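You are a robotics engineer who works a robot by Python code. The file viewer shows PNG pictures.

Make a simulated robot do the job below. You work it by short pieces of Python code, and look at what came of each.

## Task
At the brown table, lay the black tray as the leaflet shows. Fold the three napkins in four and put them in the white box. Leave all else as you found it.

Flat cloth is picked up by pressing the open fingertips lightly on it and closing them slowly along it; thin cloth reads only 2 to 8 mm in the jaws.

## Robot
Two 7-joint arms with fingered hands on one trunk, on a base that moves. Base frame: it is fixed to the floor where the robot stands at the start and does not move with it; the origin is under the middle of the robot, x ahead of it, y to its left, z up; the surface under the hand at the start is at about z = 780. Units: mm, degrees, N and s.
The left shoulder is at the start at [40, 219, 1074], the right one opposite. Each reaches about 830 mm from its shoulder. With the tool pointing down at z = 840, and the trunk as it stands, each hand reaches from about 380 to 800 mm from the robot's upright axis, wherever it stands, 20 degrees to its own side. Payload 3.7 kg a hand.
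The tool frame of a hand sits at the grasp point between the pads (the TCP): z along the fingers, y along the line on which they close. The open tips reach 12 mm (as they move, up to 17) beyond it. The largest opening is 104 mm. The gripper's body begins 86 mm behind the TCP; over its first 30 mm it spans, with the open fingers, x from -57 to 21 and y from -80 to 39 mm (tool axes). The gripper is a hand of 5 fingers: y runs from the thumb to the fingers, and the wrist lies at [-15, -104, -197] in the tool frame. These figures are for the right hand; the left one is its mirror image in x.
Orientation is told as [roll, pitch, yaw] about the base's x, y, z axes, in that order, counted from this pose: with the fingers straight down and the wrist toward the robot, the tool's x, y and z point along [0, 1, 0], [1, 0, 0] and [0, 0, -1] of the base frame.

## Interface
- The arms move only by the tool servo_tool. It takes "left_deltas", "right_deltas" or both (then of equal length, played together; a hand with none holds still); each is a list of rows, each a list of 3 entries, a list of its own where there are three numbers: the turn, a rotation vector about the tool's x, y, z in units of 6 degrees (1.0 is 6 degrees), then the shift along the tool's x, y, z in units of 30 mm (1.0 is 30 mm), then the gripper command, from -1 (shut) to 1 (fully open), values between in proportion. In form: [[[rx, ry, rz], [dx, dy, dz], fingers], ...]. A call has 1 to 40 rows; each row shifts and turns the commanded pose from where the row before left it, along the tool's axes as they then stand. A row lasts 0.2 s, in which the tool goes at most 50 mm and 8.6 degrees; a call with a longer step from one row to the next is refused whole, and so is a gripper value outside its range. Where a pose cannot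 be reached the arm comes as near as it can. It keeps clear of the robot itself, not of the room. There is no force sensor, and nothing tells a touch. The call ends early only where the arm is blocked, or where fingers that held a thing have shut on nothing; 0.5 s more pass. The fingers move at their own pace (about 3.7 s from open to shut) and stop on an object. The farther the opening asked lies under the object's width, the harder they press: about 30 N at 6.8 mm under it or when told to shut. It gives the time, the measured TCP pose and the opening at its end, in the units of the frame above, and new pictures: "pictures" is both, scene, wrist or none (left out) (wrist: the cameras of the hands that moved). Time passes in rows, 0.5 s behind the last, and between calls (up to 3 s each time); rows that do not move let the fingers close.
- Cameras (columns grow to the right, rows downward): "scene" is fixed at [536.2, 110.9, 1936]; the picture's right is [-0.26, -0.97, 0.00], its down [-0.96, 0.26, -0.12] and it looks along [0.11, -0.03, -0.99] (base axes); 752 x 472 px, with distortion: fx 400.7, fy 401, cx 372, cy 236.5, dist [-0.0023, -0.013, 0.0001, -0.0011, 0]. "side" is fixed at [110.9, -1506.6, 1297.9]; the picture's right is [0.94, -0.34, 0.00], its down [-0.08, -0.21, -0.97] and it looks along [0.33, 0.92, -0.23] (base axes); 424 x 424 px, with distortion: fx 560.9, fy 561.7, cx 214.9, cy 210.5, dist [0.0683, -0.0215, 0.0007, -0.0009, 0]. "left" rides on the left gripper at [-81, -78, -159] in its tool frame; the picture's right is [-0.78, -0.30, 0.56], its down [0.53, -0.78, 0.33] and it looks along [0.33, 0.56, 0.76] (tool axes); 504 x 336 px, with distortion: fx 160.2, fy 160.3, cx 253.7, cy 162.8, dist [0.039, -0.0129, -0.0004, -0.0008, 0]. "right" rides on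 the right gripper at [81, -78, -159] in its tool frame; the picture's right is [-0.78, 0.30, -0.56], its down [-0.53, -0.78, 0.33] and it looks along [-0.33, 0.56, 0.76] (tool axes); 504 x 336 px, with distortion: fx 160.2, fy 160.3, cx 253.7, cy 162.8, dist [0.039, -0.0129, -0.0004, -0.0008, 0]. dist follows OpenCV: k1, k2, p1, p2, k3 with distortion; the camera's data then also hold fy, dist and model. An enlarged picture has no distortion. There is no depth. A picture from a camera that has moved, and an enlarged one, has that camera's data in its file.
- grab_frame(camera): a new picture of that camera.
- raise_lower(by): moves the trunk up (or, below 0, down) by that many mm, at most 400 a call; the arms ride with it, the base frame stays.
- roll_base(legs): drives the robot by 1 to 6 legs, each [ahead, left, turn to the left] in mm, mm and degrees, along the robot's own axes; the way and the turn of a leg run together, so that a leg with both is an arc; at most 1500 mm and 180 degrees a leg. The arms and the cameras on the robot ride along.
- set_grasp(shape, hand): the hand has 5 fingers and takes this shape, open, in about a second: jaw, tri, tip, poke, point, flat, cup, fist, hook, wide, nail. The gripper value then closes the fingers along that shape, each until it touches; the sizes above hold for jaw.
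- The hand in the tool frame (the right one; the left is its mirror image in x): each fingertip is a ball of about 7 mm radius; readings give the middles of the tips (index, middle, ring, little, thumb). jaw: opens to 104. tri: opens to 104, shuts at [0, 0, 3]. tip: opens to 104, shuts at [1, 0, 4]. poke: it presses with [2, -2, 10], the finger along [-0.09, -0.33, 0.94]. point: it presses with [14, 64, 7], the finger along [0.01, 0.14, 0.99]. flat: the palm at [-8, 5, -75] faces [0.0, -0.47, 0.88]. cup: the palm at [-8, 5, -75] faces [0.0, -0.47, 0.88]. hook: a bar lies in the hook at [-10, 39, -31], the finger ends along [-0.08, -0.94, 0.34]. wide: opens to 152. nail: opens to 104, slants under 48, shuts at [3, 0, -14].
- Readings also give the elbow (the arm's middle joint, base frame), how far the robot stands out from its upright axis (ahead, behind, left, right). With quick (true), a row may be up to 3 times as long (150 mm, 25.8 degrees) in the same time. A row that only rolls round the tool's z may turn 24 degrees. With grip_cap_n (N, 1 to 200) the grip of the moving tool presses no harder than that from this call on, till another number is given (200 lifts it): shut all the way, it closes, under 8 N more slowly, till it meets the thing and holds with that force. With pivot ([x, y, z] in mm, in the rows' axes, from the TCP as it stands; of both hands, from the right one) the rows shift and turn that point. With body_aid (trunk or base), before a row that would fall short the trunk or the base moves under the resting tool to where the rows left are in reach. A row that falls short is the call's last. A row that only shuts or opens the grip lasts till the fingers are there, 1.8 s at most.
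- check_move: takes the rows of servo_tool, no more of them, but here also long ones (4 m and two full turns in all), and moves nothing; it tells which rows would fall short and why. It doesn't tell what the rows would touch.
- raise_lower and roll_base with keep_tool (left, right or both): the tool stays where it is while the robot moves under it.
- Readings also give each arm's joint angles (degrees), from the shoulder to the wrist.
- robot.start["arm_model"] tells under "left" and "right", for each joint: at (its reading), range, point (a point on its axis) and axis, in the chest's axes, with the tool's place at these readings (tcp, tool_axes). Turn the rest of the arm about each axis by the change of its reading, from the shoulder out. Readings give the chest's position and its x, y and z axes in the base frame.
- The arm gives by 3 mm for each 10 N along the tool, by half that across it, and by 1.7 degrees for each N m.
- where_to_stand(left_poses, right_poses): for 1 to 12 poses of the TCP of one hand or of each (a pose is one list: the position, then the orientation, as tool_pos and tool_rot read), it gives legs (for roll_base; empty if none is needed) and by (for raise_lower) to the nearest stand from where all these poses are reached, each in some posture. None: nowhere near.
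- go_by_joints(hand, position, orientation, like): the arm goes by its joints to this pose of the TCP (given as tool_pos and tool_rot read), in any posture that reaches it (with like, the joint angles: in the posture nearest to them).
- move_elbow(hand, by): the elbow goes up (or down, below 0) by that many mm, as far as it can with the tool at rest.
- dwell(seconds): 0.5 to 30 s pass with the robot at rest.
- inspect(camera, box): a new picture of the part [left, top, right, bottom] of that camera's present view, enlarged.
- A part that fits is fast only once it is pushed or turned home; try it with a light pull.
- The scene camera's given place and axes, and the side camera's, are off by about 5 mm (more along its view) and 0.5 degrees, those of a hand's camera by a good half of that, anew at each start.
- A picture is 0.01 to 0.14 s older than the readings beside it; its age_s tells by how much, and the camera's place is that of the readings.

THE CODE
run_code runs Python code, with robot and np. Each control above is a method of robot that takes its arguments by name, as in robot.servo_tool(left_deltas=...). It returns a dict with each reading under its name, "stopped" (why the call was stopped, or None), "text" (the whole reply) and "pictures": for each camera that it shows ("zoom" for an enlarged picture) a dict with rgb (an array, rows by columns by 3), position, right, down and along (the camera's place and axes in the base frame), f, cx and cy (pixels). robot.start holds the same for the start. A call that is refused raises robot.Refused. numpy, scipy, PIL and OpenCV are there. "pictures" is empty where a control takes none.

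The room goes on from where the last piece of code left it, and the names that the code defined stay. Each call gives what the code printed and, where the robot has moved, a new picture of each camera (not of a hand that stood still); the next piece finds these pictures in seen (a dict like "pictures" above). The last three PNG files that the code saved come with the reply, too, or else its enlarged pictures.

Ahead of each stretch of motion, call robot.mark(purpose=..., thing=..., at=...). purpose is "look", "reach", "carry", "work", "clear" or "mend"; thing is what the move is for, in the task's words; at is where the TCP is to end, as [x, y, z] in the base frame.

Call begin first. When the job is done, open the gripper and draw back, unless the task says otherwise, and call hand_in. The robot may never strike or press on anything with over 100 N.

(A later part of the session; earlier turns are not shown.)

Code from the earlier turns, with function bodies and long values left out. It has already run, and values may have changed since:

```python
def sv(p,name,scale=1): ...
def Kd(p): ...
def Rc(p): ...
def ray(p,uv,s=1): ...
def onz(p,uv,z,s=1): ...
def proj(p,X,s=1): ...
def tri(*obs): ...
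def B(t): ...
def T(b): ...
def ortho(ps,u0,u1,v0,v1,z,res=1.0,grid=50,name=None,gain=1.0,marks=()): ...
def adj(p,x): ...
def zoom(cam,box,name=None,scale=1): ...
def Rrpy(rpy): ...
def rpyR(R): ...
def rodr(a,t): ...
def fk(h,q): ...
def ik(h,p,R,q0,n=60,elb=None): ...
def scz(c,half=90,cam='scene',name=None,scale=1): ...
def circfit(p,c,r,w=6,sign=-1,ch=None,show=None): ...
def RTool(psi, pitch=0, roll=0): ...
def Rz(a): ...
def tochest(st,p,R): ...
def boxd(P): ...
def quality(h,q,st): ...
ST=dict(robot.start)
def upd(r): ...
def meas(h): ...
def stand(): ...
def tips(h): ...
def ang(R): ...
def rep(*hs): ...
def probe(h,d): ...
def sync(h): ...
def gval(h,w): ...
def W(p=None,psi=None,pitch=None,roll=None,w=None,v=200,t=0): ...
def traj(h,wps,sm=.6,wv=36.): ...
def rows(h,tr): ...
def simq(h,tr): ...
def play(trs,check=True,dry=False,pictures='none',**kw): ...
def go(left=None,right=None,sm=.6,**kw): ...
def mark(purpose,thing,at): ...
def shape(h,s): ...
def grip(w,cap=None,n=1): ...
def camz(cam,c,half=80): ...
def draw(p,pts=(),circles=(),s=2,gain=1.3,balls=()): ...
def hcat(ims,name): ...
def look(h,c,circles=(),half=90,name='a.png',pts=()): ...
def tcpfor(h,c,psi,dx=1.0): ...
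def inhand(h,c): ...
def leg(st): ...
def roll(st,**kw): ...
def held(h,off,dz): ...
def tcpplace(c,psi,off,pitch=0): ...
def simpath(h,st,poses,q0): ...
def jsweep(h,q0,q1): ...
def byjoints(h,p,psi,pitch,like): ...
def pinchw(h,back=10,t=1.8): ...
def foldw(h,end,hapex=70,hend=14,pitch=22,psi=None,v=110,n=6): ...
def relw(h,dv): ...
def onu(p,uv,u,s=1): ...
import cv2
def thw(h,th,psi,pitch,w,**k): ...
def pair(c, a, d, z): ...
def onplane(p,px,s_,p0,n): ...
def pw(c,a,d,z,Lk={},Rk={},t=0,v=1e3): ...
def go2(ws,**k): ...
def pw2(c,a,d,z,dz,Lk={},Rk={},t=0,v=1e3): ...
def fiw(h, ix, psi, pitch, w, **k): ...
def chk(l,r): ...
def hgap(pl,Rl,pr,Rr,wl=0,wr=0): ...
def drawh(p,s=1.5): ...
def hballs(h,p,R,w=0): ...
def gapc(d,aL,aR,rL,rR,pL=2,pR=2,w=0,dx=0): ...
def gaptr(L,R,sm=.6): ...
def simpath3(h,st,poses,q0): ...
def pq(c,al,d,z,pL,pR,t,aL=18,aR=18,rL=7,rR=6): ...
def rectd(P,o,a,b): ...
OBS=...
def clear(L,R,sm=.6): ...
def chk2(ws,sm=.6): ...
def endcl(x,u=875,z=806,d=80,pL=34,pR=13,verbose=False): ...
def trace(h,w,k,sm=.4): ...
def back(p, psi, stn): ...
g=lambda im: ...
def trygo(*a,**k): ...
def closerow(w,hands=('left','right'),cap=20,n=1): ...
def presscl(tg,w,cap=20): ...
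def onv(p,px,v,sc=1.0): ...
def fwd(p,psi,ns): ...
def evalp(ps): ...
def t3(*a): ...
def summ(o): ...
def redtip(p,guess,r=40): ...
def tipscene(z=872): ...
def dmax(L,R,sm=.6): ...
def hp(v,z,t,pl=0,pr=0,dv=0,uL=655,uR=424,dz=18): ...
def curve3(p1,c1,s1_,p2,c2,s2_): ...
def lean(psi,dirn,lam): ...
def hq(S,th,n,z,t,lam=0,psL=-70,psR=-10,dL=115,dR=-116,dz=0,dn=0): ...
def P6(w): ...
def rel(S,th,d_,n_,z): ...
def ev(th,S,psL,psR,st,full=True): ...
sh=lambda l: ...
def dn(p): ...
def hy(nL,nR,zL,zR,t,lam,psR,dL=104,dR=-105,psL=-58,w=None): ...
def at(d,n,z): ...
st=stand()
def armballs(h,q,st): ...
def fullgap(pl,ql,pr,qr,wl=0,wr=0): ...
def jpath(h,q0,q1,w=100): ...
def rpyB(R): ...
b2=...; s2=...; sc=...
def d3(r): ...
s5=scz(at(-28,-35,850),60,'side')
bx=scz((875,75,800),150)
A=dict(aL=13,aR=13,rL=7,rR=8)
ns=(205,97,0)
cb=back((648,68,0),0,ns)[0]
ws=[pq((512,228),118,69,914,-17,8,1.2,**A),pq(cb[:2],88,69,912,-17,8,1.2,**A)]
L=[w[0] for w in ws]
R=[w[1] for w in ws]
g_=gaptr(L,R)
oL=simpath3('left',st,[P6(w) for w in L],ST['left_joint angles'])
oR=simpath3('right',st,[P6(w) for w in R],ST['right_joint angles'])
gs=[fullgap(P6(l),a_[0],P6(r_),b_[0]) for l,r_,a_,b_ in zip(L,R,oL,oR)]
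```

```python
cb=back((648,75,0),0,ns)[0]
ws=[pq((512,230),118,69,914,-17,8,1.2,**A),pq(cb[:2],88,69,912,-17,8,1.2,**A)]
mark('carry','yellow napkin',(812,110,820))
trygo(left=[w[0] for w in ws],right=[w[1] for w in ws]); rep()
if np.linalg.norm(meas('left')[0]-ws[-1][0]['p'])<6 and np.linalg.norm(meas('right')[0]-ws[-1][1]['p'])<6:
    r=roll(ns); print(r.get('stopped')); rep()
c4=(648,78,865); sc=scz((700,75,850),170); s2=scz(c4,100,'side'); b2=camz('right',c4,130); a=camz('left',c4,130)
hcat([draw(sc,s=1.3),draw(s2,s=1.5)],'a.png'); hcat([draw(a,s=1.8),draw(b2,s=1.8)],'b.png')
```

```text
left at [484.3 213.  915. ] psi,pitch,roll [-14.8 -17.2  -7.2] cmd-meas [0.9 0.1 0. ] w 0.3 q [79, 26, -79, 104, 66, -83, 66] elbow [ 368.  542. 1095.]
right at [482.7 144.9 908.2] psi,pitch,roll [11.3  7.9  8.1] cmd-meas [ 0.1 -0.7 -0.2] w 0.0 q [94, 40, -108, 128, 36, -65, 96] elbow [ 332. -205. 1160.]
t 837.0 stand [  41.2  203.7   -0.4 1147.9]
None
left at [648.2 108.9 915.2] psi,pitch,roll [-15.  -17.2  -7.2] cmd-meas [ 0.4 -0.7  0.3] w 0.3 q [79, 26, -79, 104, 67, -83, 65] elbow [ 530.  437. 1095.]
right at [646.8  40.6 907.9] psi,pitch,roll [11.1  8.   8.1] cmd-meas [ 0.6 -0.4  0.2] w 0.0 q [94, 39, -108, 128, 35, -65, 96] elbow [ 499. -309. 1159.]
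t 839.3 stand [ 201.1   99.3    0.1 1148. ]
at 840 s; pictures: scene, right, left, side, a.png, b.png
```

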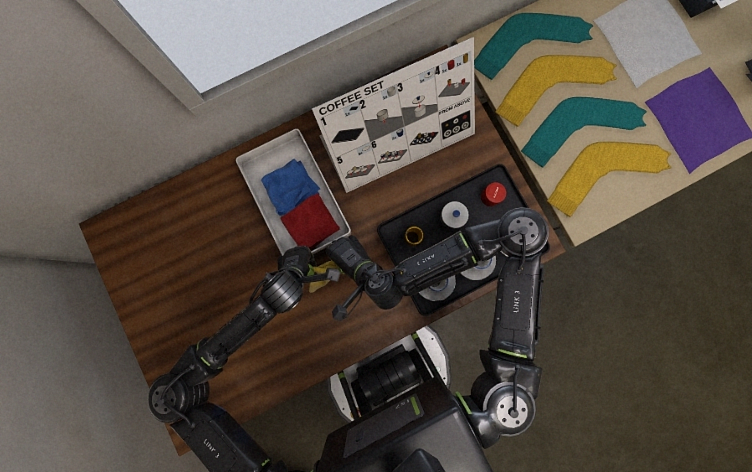

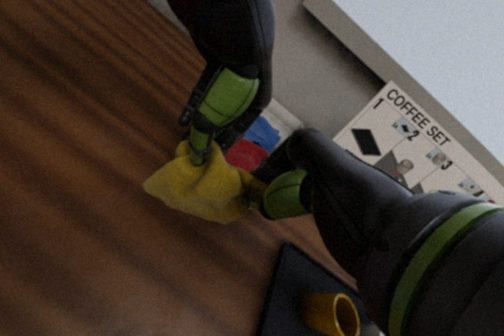

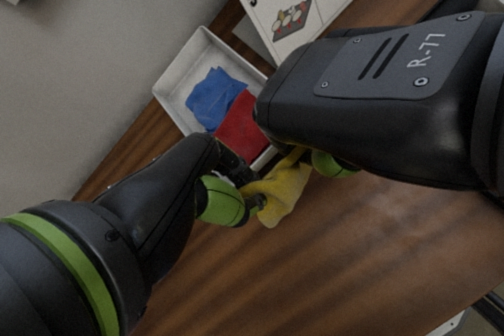

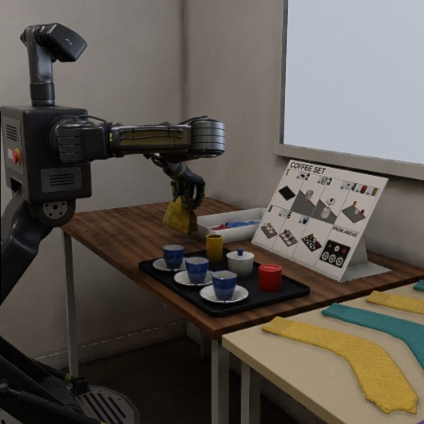

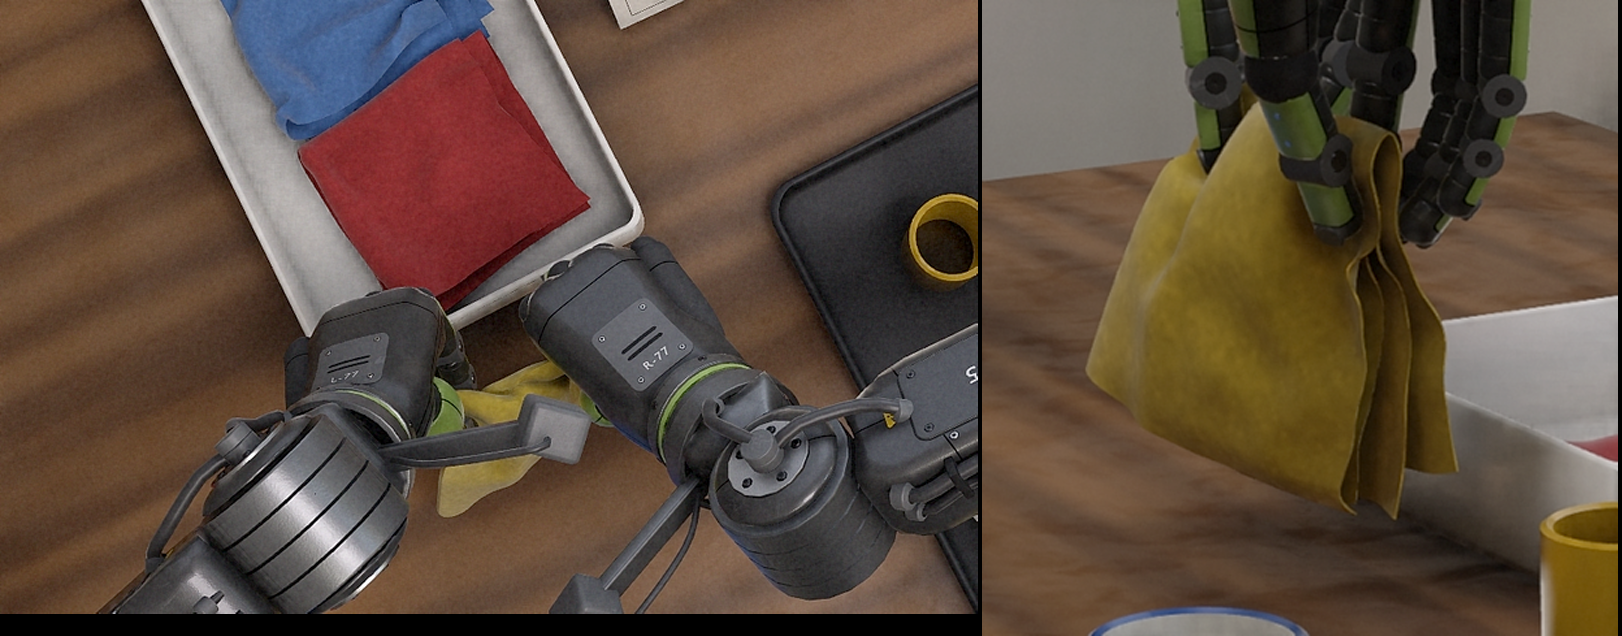

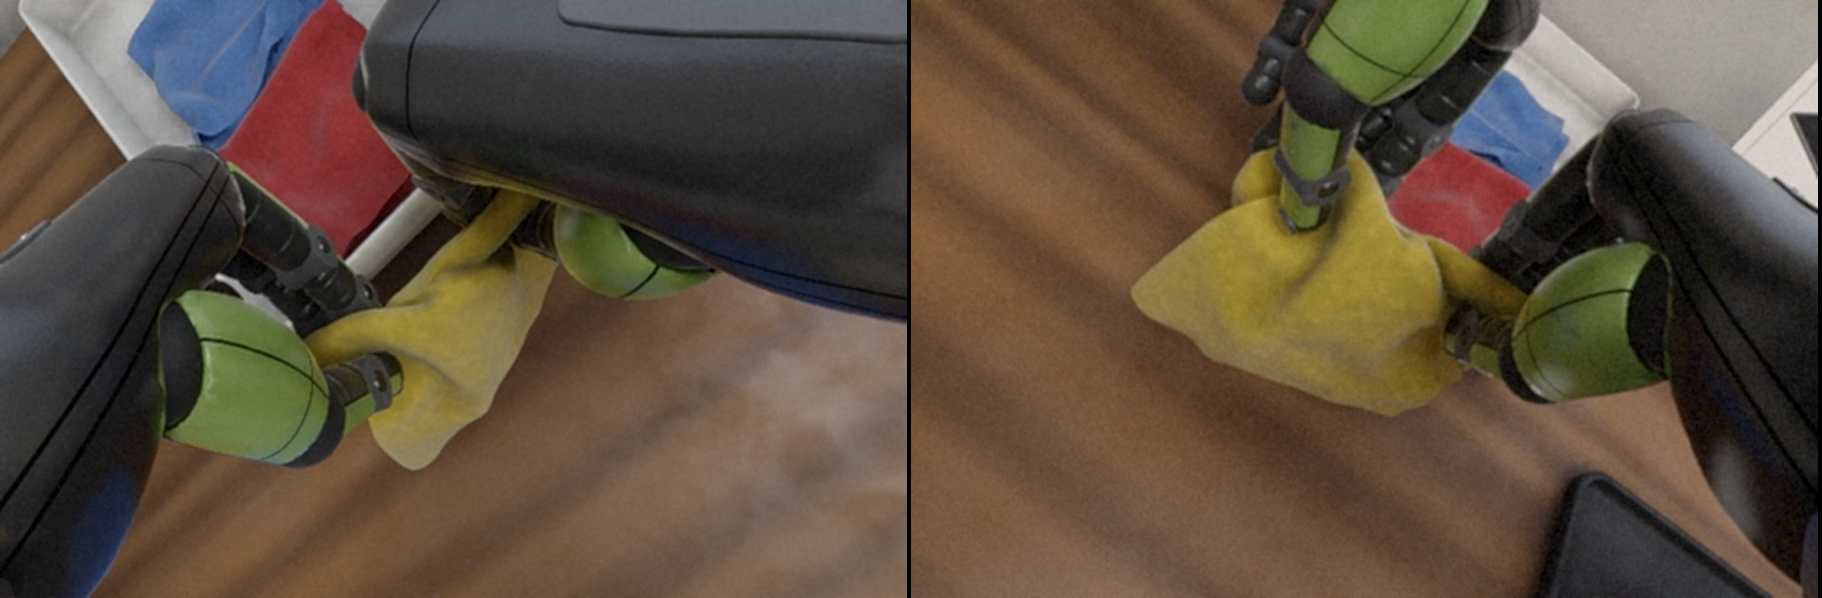

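```python
ws=[pq((718,76),88,69,893,-17,8,.9,**A),pq((756,76),88,69,867,-17,8,.7,**A),pq((788,76),88,69,847,-17,8,.6,**A),pq((804,76),89,69,832,-18,6,.5,**A),pq((814,76),89,69,819,-20,2,.6,**A)]
L=[w[0] for w in ws]; R=[w[1] for w in ws]
g_=gaptr(L,R); cl=clear(L,R); print(g_,cl); go2(ws,dry=True)
if g_[1]>=18 and min(cl.values())>=10:
    mark('carry','yellow napkin',L[-1]['p'])
    trygo(left=L,right=R); rep()
    c4=(780,76,810); sc=scz((800,75,810),150); s2=scz(c4,110,'side'); b2=camz('right',c4,130); a=camz('left',c4,130)
    hcat([draw(sc,s=1.3),draw(s2,s=1.5)],'a.png'); hcat([draw(a,s=1.8),draw(b2,s=1.8)],'b.png')
```

```text
('gap', 25.2, (13, 13), 'row', 19, 'of', 20) {'l:boxL': 13, 'l:boxN': 41, 'r:boxR': 13, 'r:boxN': 38}
left 20 rows; sim (array([ 75.,   3., -79.,  40.,  72., -67.,  26.]), array([  25.9,  103.8, 1071.6]), np.float64(0.3))
right 20 rows; sim (array([  87.,   23., -114.,   76.,   58.,  -35.,   68.]), array([  17.7,  140.8, 1125. ]), np.float64(0.3))
every row is in reach
left 
left at [814.8 110.7 821.6] psi,pitch,roll [-13.8 -20.2  -6.8] cmd-meas [-0.2 -0.2  0.4] w 0.3 q [75, 4, -79, 43, 70, -67, 28] elbow [ 549.  320. 1073.]
right at [813.2  42.1 814.6] psi,pitch,roll [11.9  2.1  8. ] cmd-meas [ 0.2 -0.6  0.4] w 0.0 q [86, 23, -112, 78, 55, -37, 69] elbow [ 539. -230. 1125.]
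t 844.2 stand [ 201.    99.4    0.1 1153.1]
at 844 s; pictures: scene, right, left, side, a.png, b.png
```

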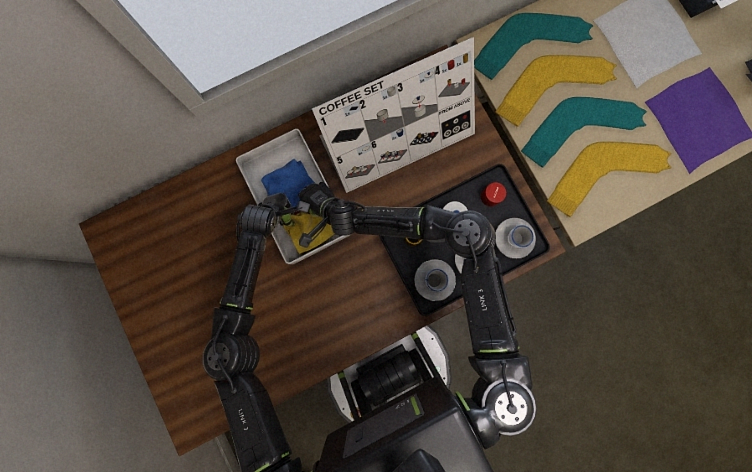

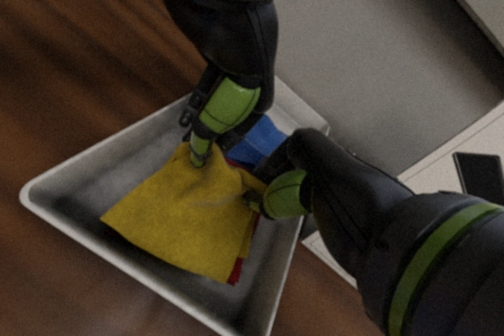

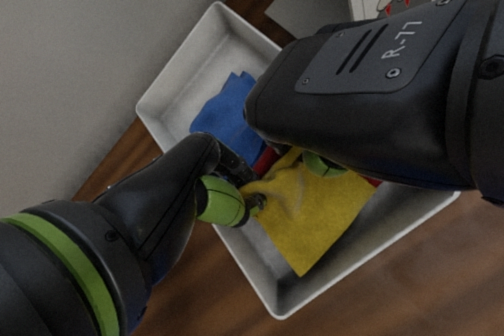

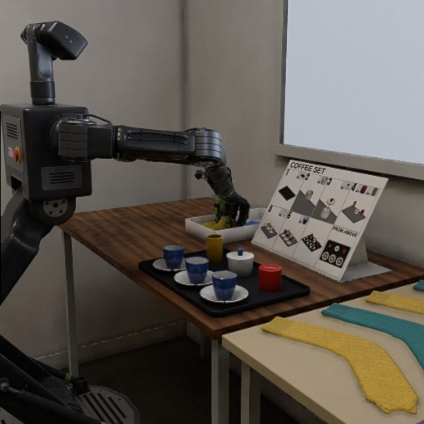

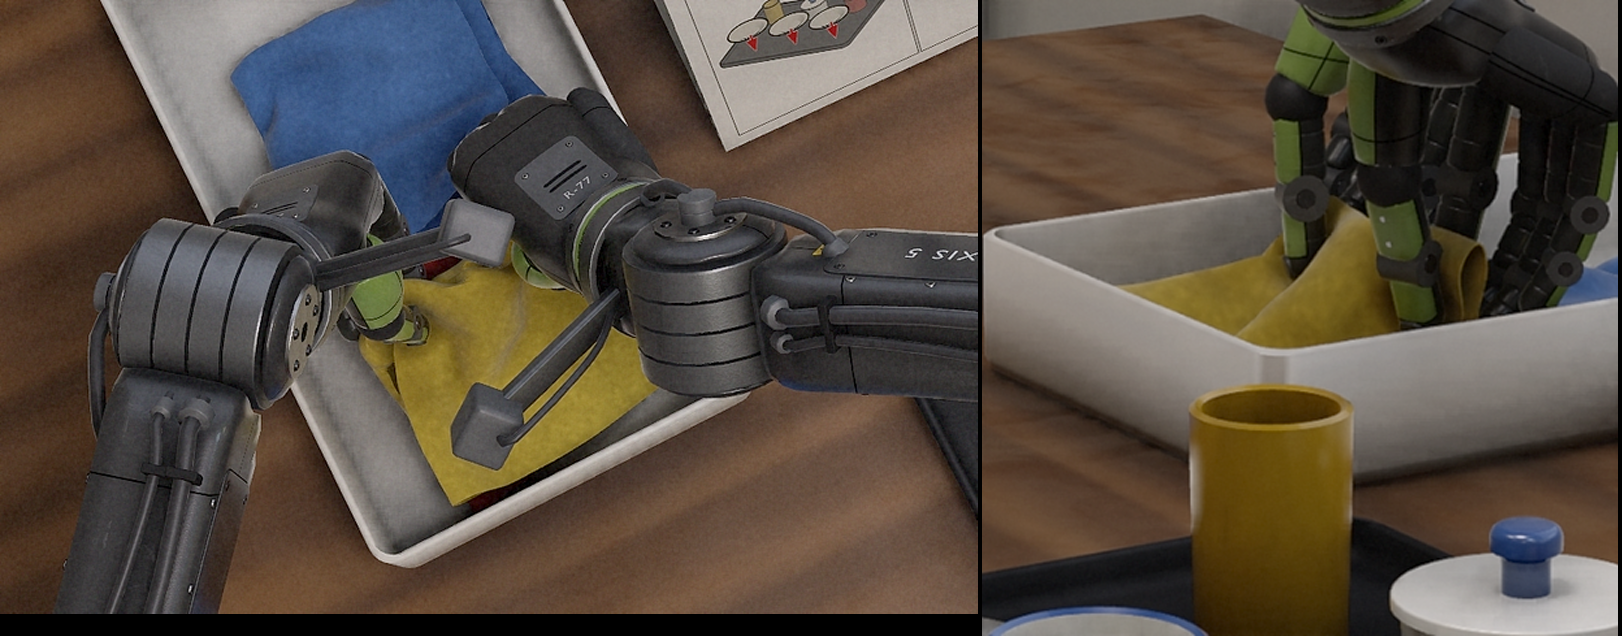

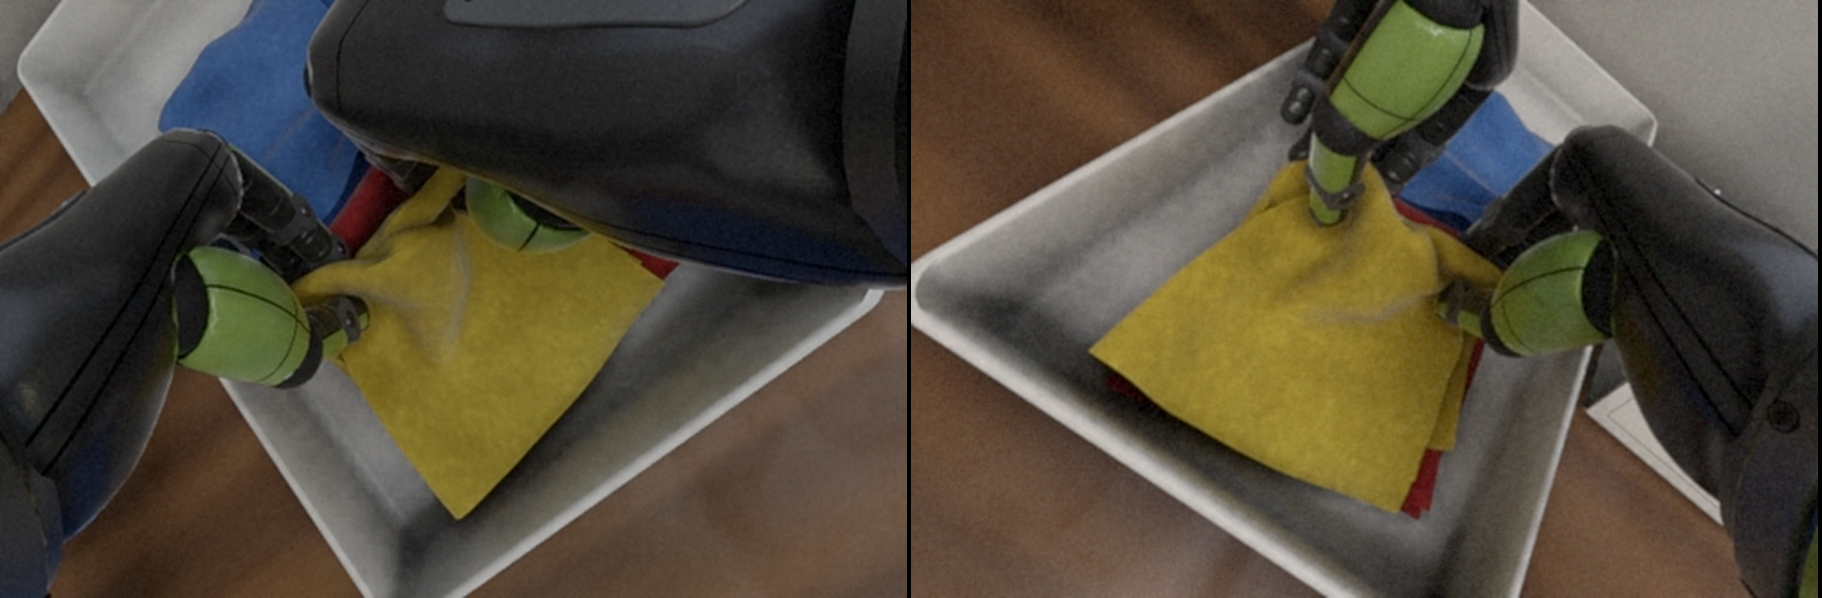

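```python
bb=camz('right',(755,25,797),55); aa=camz('left',(765,135,797),65)
for nm,px,z in (('upR',(1398-911,512),800),('lowR',(1452-911,450),794),('upL',(1090-911,351),803),('red',(1420-911,515),788)): print(nm,T(onz(b2,px,z,1.8)).round())
print('upL',t3((b2,(1090-911,351),1.8),(a,(458,519),1.8)),'upR',t3((b2,(1398-911,512),1.8),(a,(665,280),1.8)))
scc=scz((770,130,800),60)
hcat([draw(bb,s=1.8,gain=1.6),draw(aa,s=1.8,gain=1.6)],'a.png'); hcat([draw(scc,s=1.2,gain=1.5)],'b.png')
```

```text
upR [728.  15. 800.]
lowR [758.   3. 794.]
upL [716. 135. 803.]
red [732.   2. 788.]
upL (array([716.1, 134. , 810.8]), [1.1, 1.1]) upR (array([729.5,   5.4, 774.2]), [0.1, 0.1])
at 844 s; pictures: a.png, b.png
```

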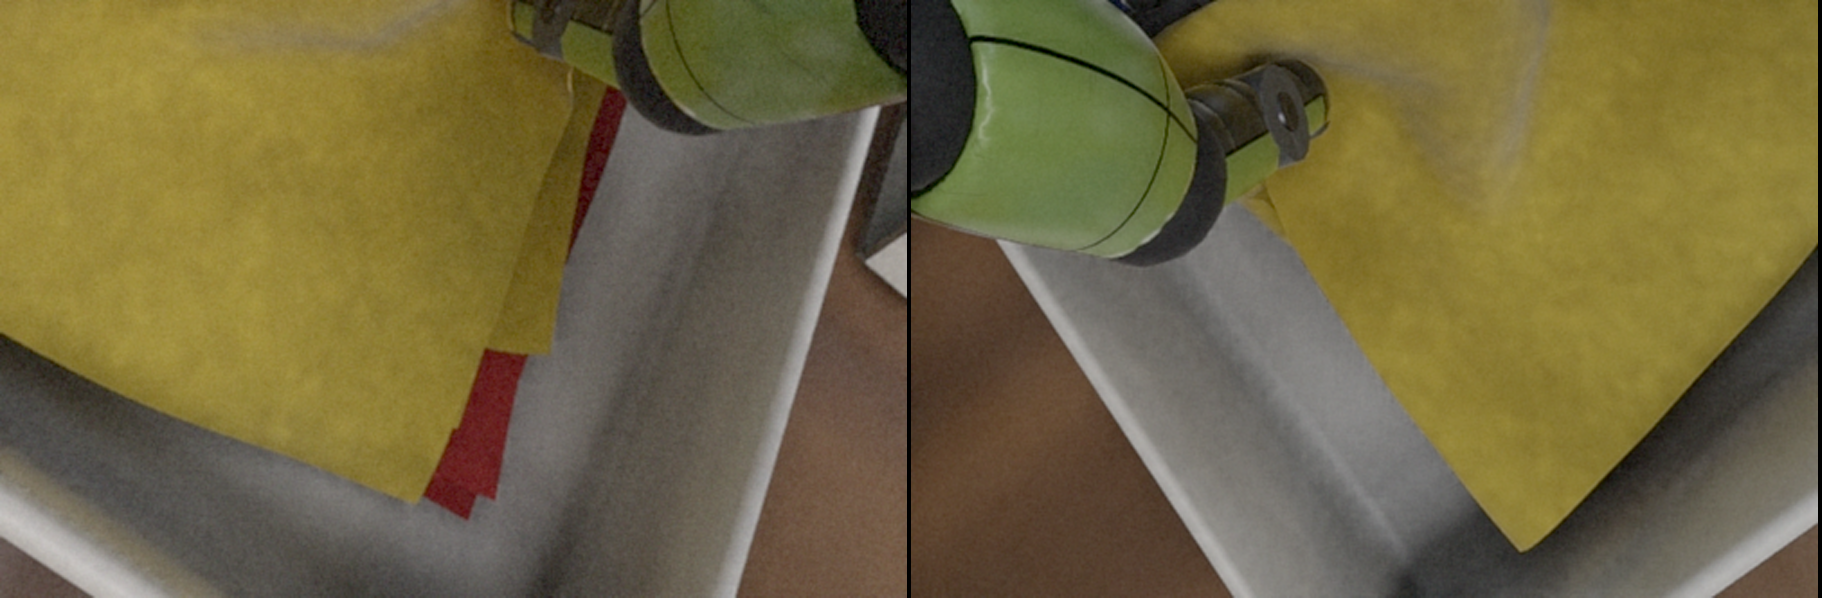

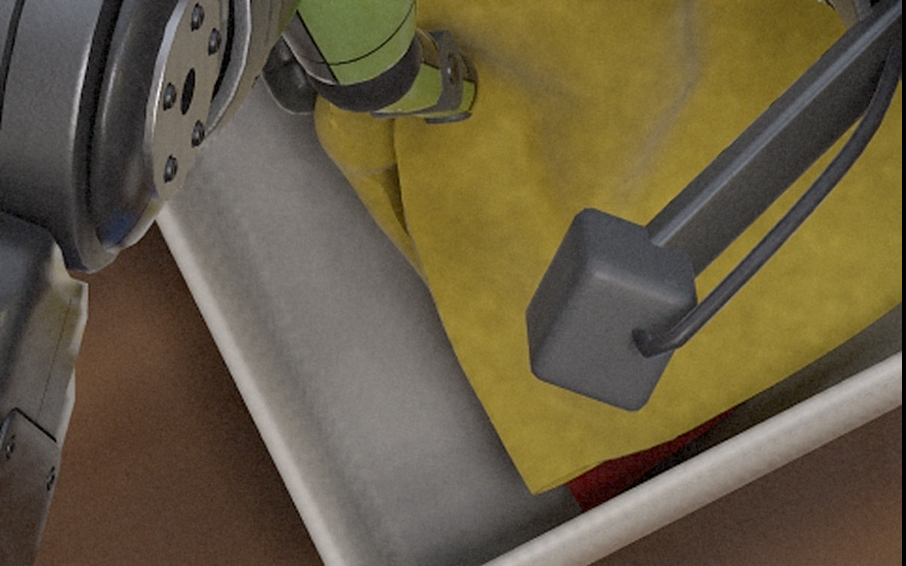

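```python
def ww(p,w):
    for x in p: x['w']=w
    return p
ws=[pq((821,76),89,69,812,-23,-3,.6,**A),ww(pq((827,76),89,69,815,-20,0,.5,**A),12),ww(pq((836,76),89,71,828,-13,6,.8,**A),36),pq((843,76),89,72,842,-13,6,.45,**A),pq((838,80),89,80,900,-15,6,.7,**A)]
L=[w[0] for w in ws]; R=[w[1] for w in ws]
g_=gaptr(L,R,.3); cl=clear(L,R,.3); print(g_,cl); go2(ws,sm=.3,dry=True)
if g_[1]>=18 and min(cl.values())>=10:
    mark('clear','yellow napkin',L[-1]['p'])
    trygo(left=L,right=R,sm=.3); rep()
    c4=(790,76,800); sc=scz((800,75,810),150); s2=scz(c4,110,'side'); b2=camz('right',c4,130); a=camz('left',c4,130)
    hcat([draw(sc,s=1.3),draw(s2,s=1.5)],'a.png'); hcat([draw(a,s=1.8),draw(b2,s=1.8)],'b.png')
```

```text
('gap', 22.7, (13, 13), 'row', 7, 'of', 17) {'l:boxL': 13, 'r:boxR': 12}
left 17 rows; sim (array([ 81.,   6., -77.,  45.,  72., -70.,  27.]), array([  18.3,   93.2, 1074.1]), np.float64(0.3))
right 17 rows; sim (array([  94.,   24., -111.,   78.,   63.,  -38.,   64.]), array([  34.2,  135.6, 1122.3]), np.float64(0.3))
every row is in reach
left 
left at [838.5 120.  902.9] psi,pitch,roll [-14.  -14.9  -7.2] cmd-meas [ 0.2 -0.   0.1] w 35.1 q [80, 8, -76, 48, 70, -70, 29] elbow [ 554.  340. 1109.]
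right at [836.6  40.9 895.8] psi,pitch,roll [12.   5.8  8. ] cmd-meas [ 0.7 -0.9  0.2] w 36.7 q [93, 25, -109, 79, 61, -40, 64] elbow [ 537. -239. 1164.]
t 848.0 stand [ 201.    99.4    0.1 1156.2]
at 848 s; pictures: scene, right, left, side, a.png, b.png
```

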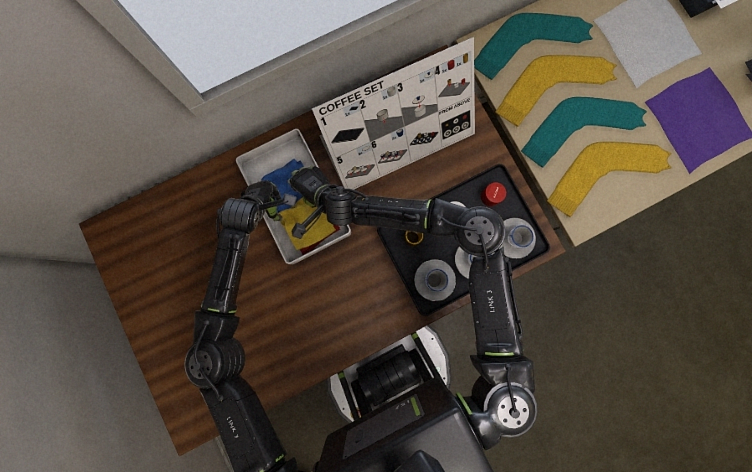

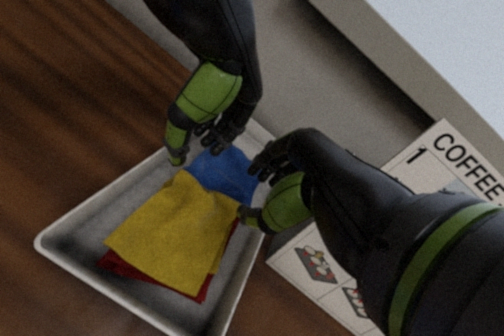

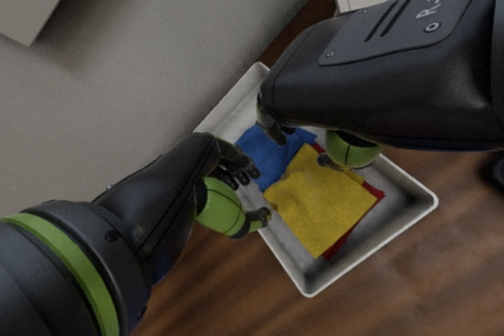

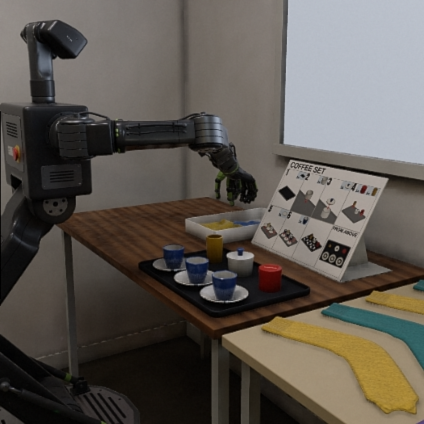

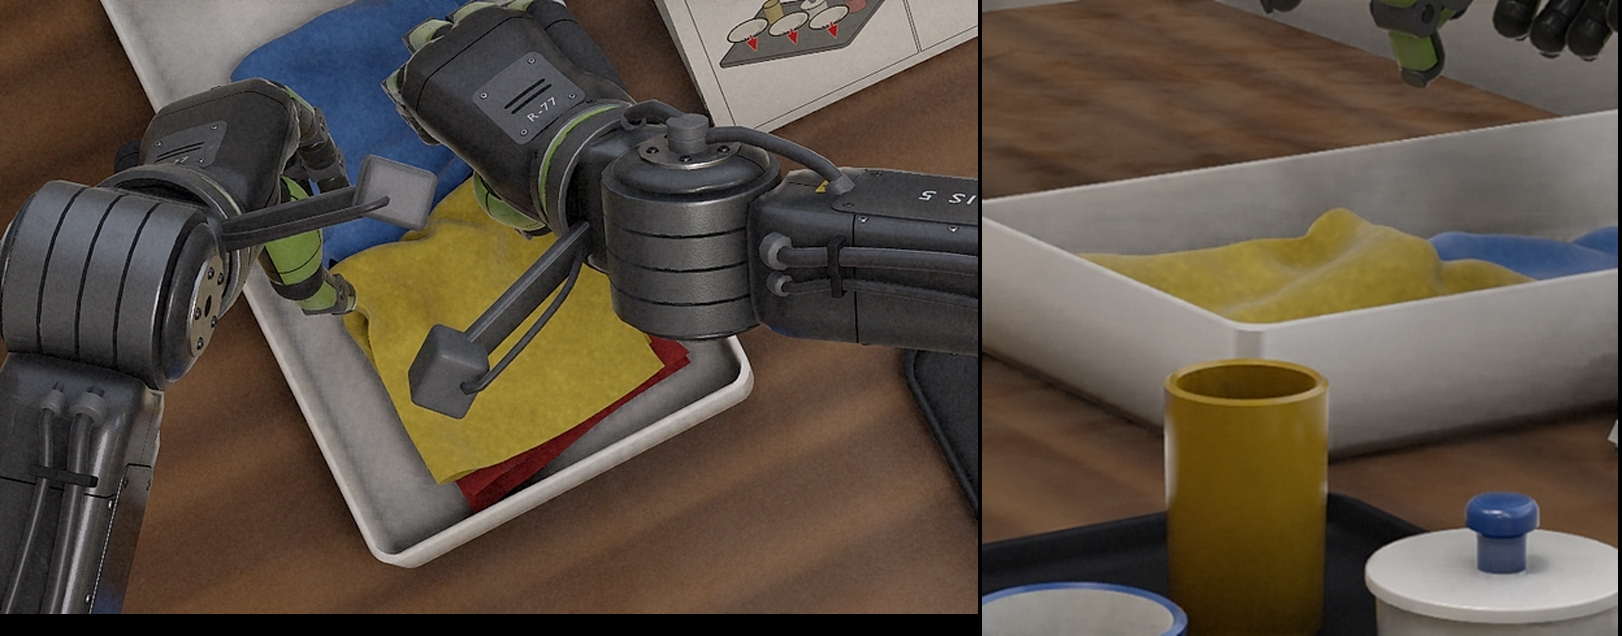

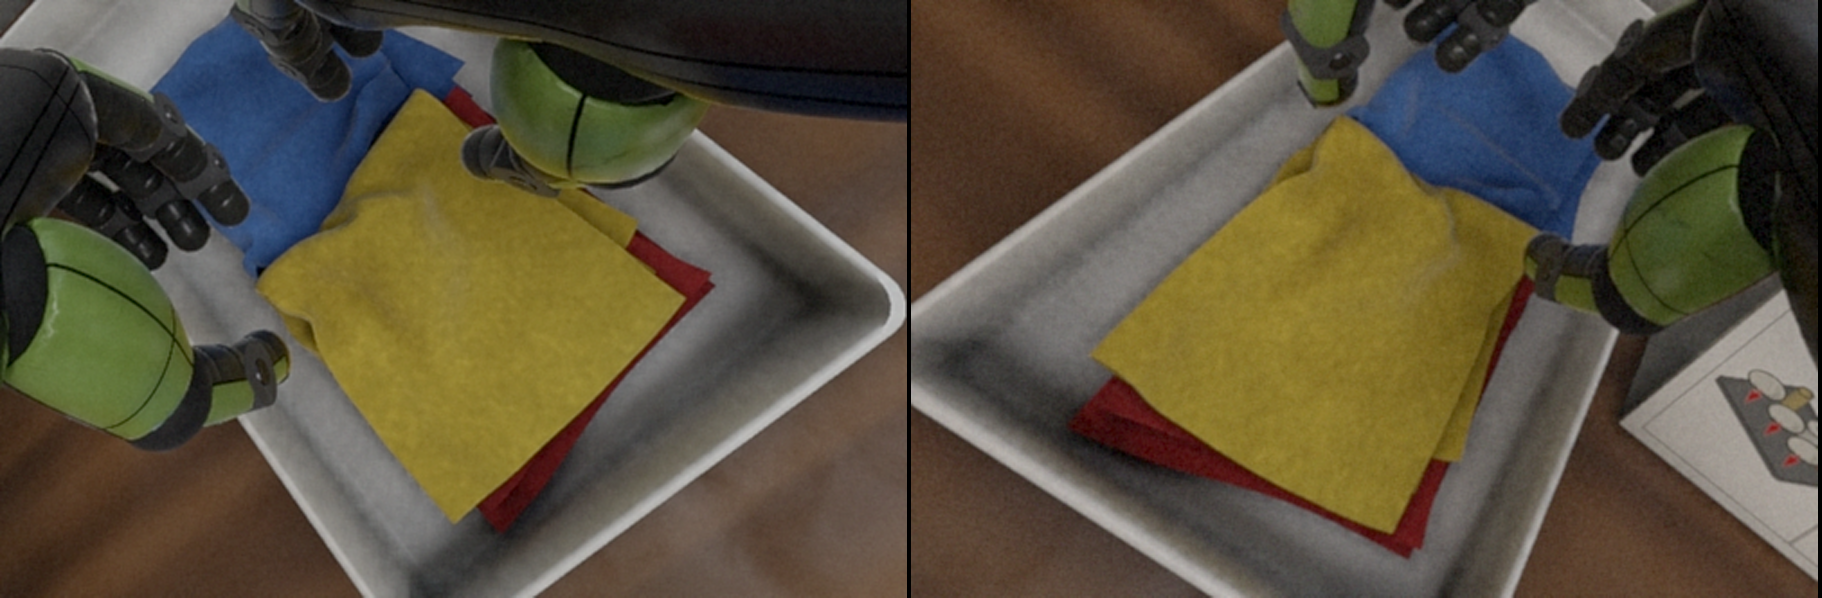

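```python
for nm,pa,pb in (('upR',(686,297),(1393,533)),('upL',(455,523),(1091,356)),('lowR',(637,221),(1459,460)),('spineL',(258,288),(1342,116)),('red nearL',(502,533),(1068,428)),('red nearR',(714,286),(1411,557))):
    print(nm,t3((a,pa,1.8),(b2,(pb[0]-911,pb[1]),1.8)))
print('hump',t3((s2,(1343-982,208),1.5),(b2,(1342-911,116),1.8)),t3((s2,(1425-982,238),1.5),(b2,(1440-911,192),1.8)))
for nm,px,z in (('upR',(1393-911,533),800),('lowR',(1459-911,460),797),('spineR',(1540-911,236),812)): print(nm,T(onz(b2,px,z,1.8)).round())
print('spineR',T(onz(a,(417,90),812,1.8)).round())
s6=scz((820,76,815),60,'side'); b6=camz('right',(825,76,810),75); a6=camz('left',(825,76,810),75)
hcat([draw(s6,s=1.4,gain=1.4),draw(b6,s=1.2,gain=1.5),draw(a6,s=1.2,gain=1.5)],'a.png')
```

```text
upR (array([734.8,   6.9, 773.9]), [0.6, 0.6])
upL (array([728.5, 135.5, 806.5]), [0.7, 0.7])
lowR (array([768.2,  -3.9, 770.8]), [0.6, 0.6])
spineL (array([851.5, 140.7, 801.1]), [0.9, 0.9])
red nearL (array([709.8, 128.3, 781.3]), [0.7, 0.7])
red nearR (array([731.9,  -3.8, 775.1]), [0.3, 0.3])
hump (array([843.9, 134.9, 819.4]), [1.2, 1.2]) (array([842.4,  78.8, 820.6]), [0.8, 0.8])
upR [735.  14. 800.]
lowR [765.   4. 797.]
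spineR [859.  26. 812.]
spineR [868.  25. 812.]
at 848 s; pictures: a.png
```

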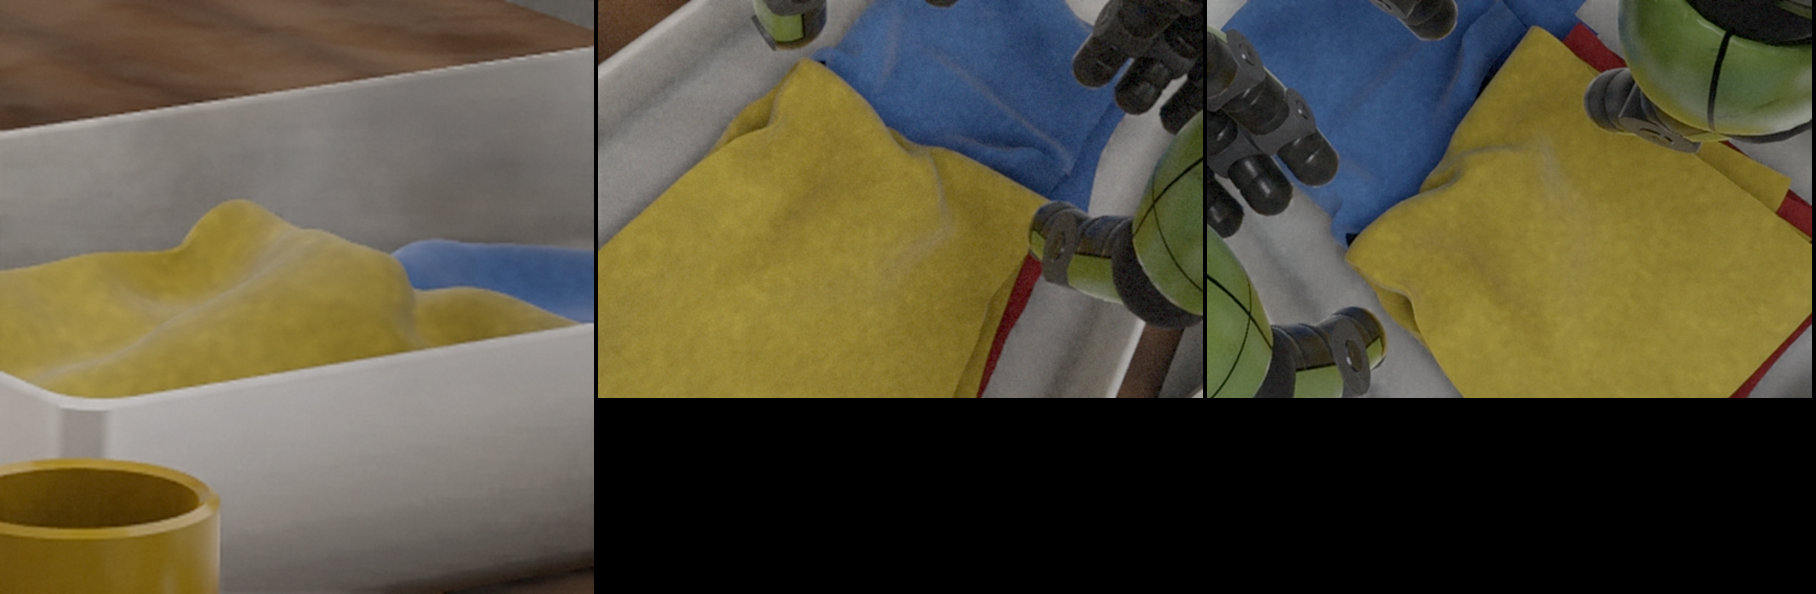

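```python
L=[W((790,150,950),-14,-10,-5,t=.7),W((620,300,1010),-15,0,0,w=104,t=1.8)]
R=[W((780,30,950),12,5,6,t=.7),W((600,0,1015),12,0,0,w=104,t=1.8)]
g_=gaptr(L,R); cl=clear(L,R); print(g_,cl); go(left=L,right=R,dry=True)
if g_[1]>=20 and min(list(cl.values())+[99])>=20:
    mark('clear','yellow napkin',L[-1]['p'])
    trygo(left=L,right=R); rep()
    bx=scz((865,75,800),150); tr_=scz((560,-300,800),230); sd=scz((640,-200,830),300,'side')
    hcat([draw(bx,s=1.3),draw(sd,s=1.6)],'a.png'); hcat([draw(tr_,s=1.3)],'b.png')
```

```text
('gap', 21.0, (0, 0), 'row', 4, 'of', 16) {}
left 16 rows; sim (array([ 82.,  65., -69., 131.,  68., -79.,  51.]), array([  12.8,  112.5, 1109.9]), np.float64(0.1))
right 16 rows; sim (array([ 116.,   43., -105.,  133.,   69.,  -72.,   84.]), array([  10.8,  144.6, 1163.6]), np.float64(0.2))
every row is in reach
left 
left at [ 619.7  300.9 1009.8] psi,pitch,roll [-15.1   0.1   0. ] cmd-meas [ 0.3 -0.9  0.2] w 97.5 q [84, 66, -70, 132, 69, -78, 51] elbow [ 390.  596. 1144.]
right at [ 599.5    0.2 1015.2] psi,pitch,roll [11.9 -0.2 -0. ] cmd-meas [ 0.5 -0.2 -0.2] w 95.6 q [118, 42, -106, 134, 70, -72, 84] elbow [ 461. -323. 1265.]
t 852.2 stand [ 201.    99.4    0.1 1152.2]
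at 853 s; pictures: scene, right, left, side, a.png, b.png
```

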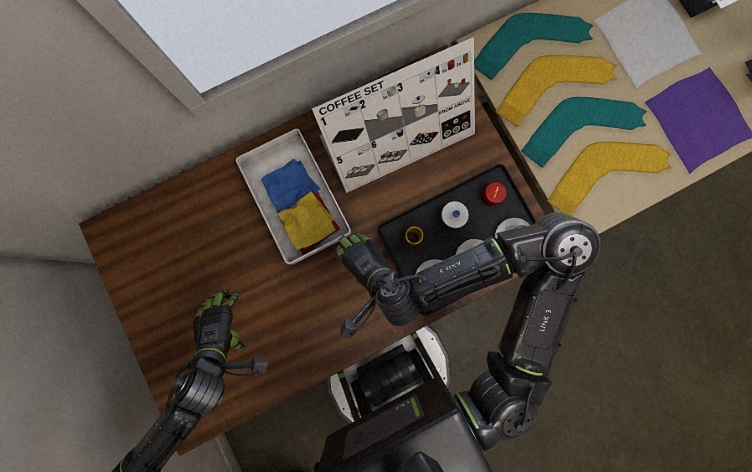

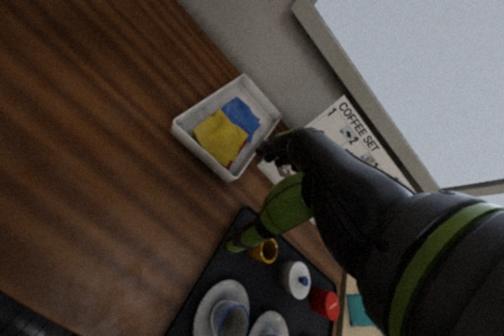

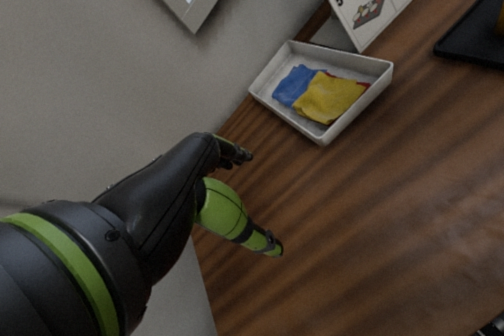

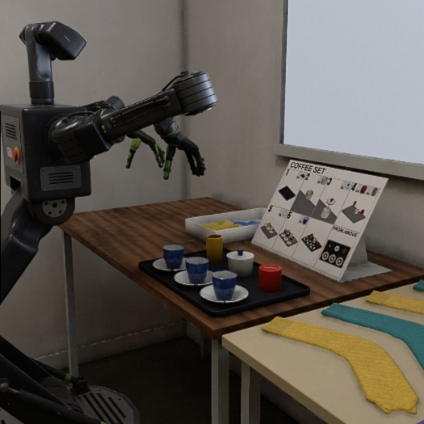

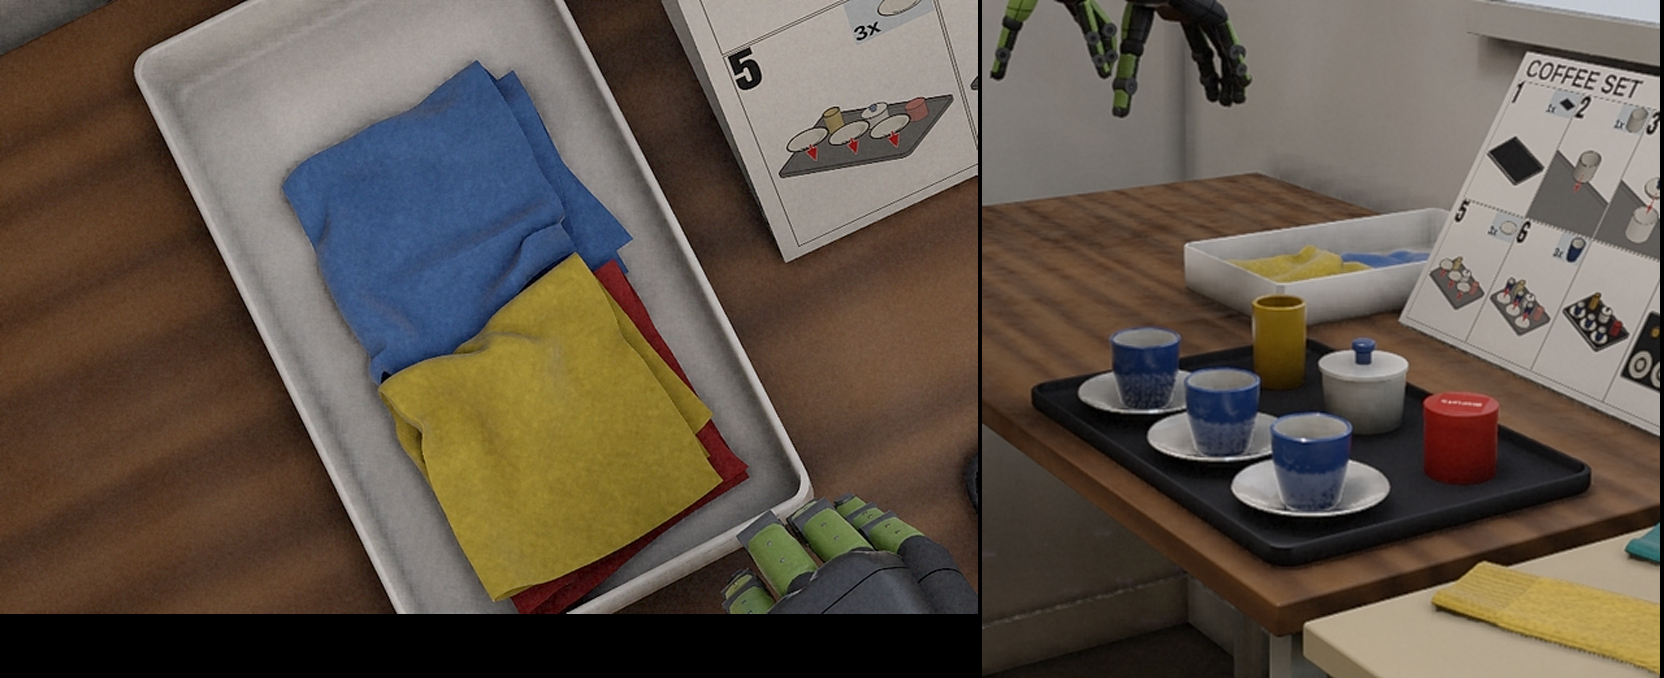

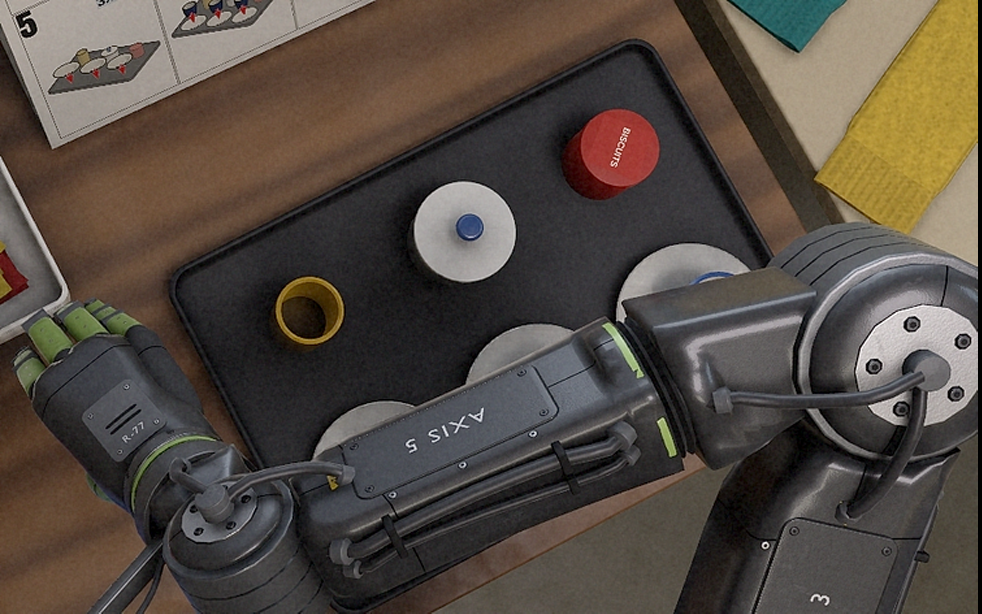

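```python
now=robot.grab_frame(camera='scene')['pictures']['scene']['rgb']; st0=robot.start['pictures']['scene']['rgb']
hcat([st0,now],'a.png')
lf=zoom('scene',[305,30,485,200]); sv(draw(lf,s=2),'b.png')
sn=robot.grab_frame(camera='side')['pictures']['side']['rgb']; hcat([cv2.resize(robot.start['pictures']['side']['rgb'],None,fx=1.7,fy=1.7),cv2.resize(sn,None,fx=1.7,fy=1.7)],'c.png')
```

```text
at 856 s; pictures: a.png, b.png, c.png
```

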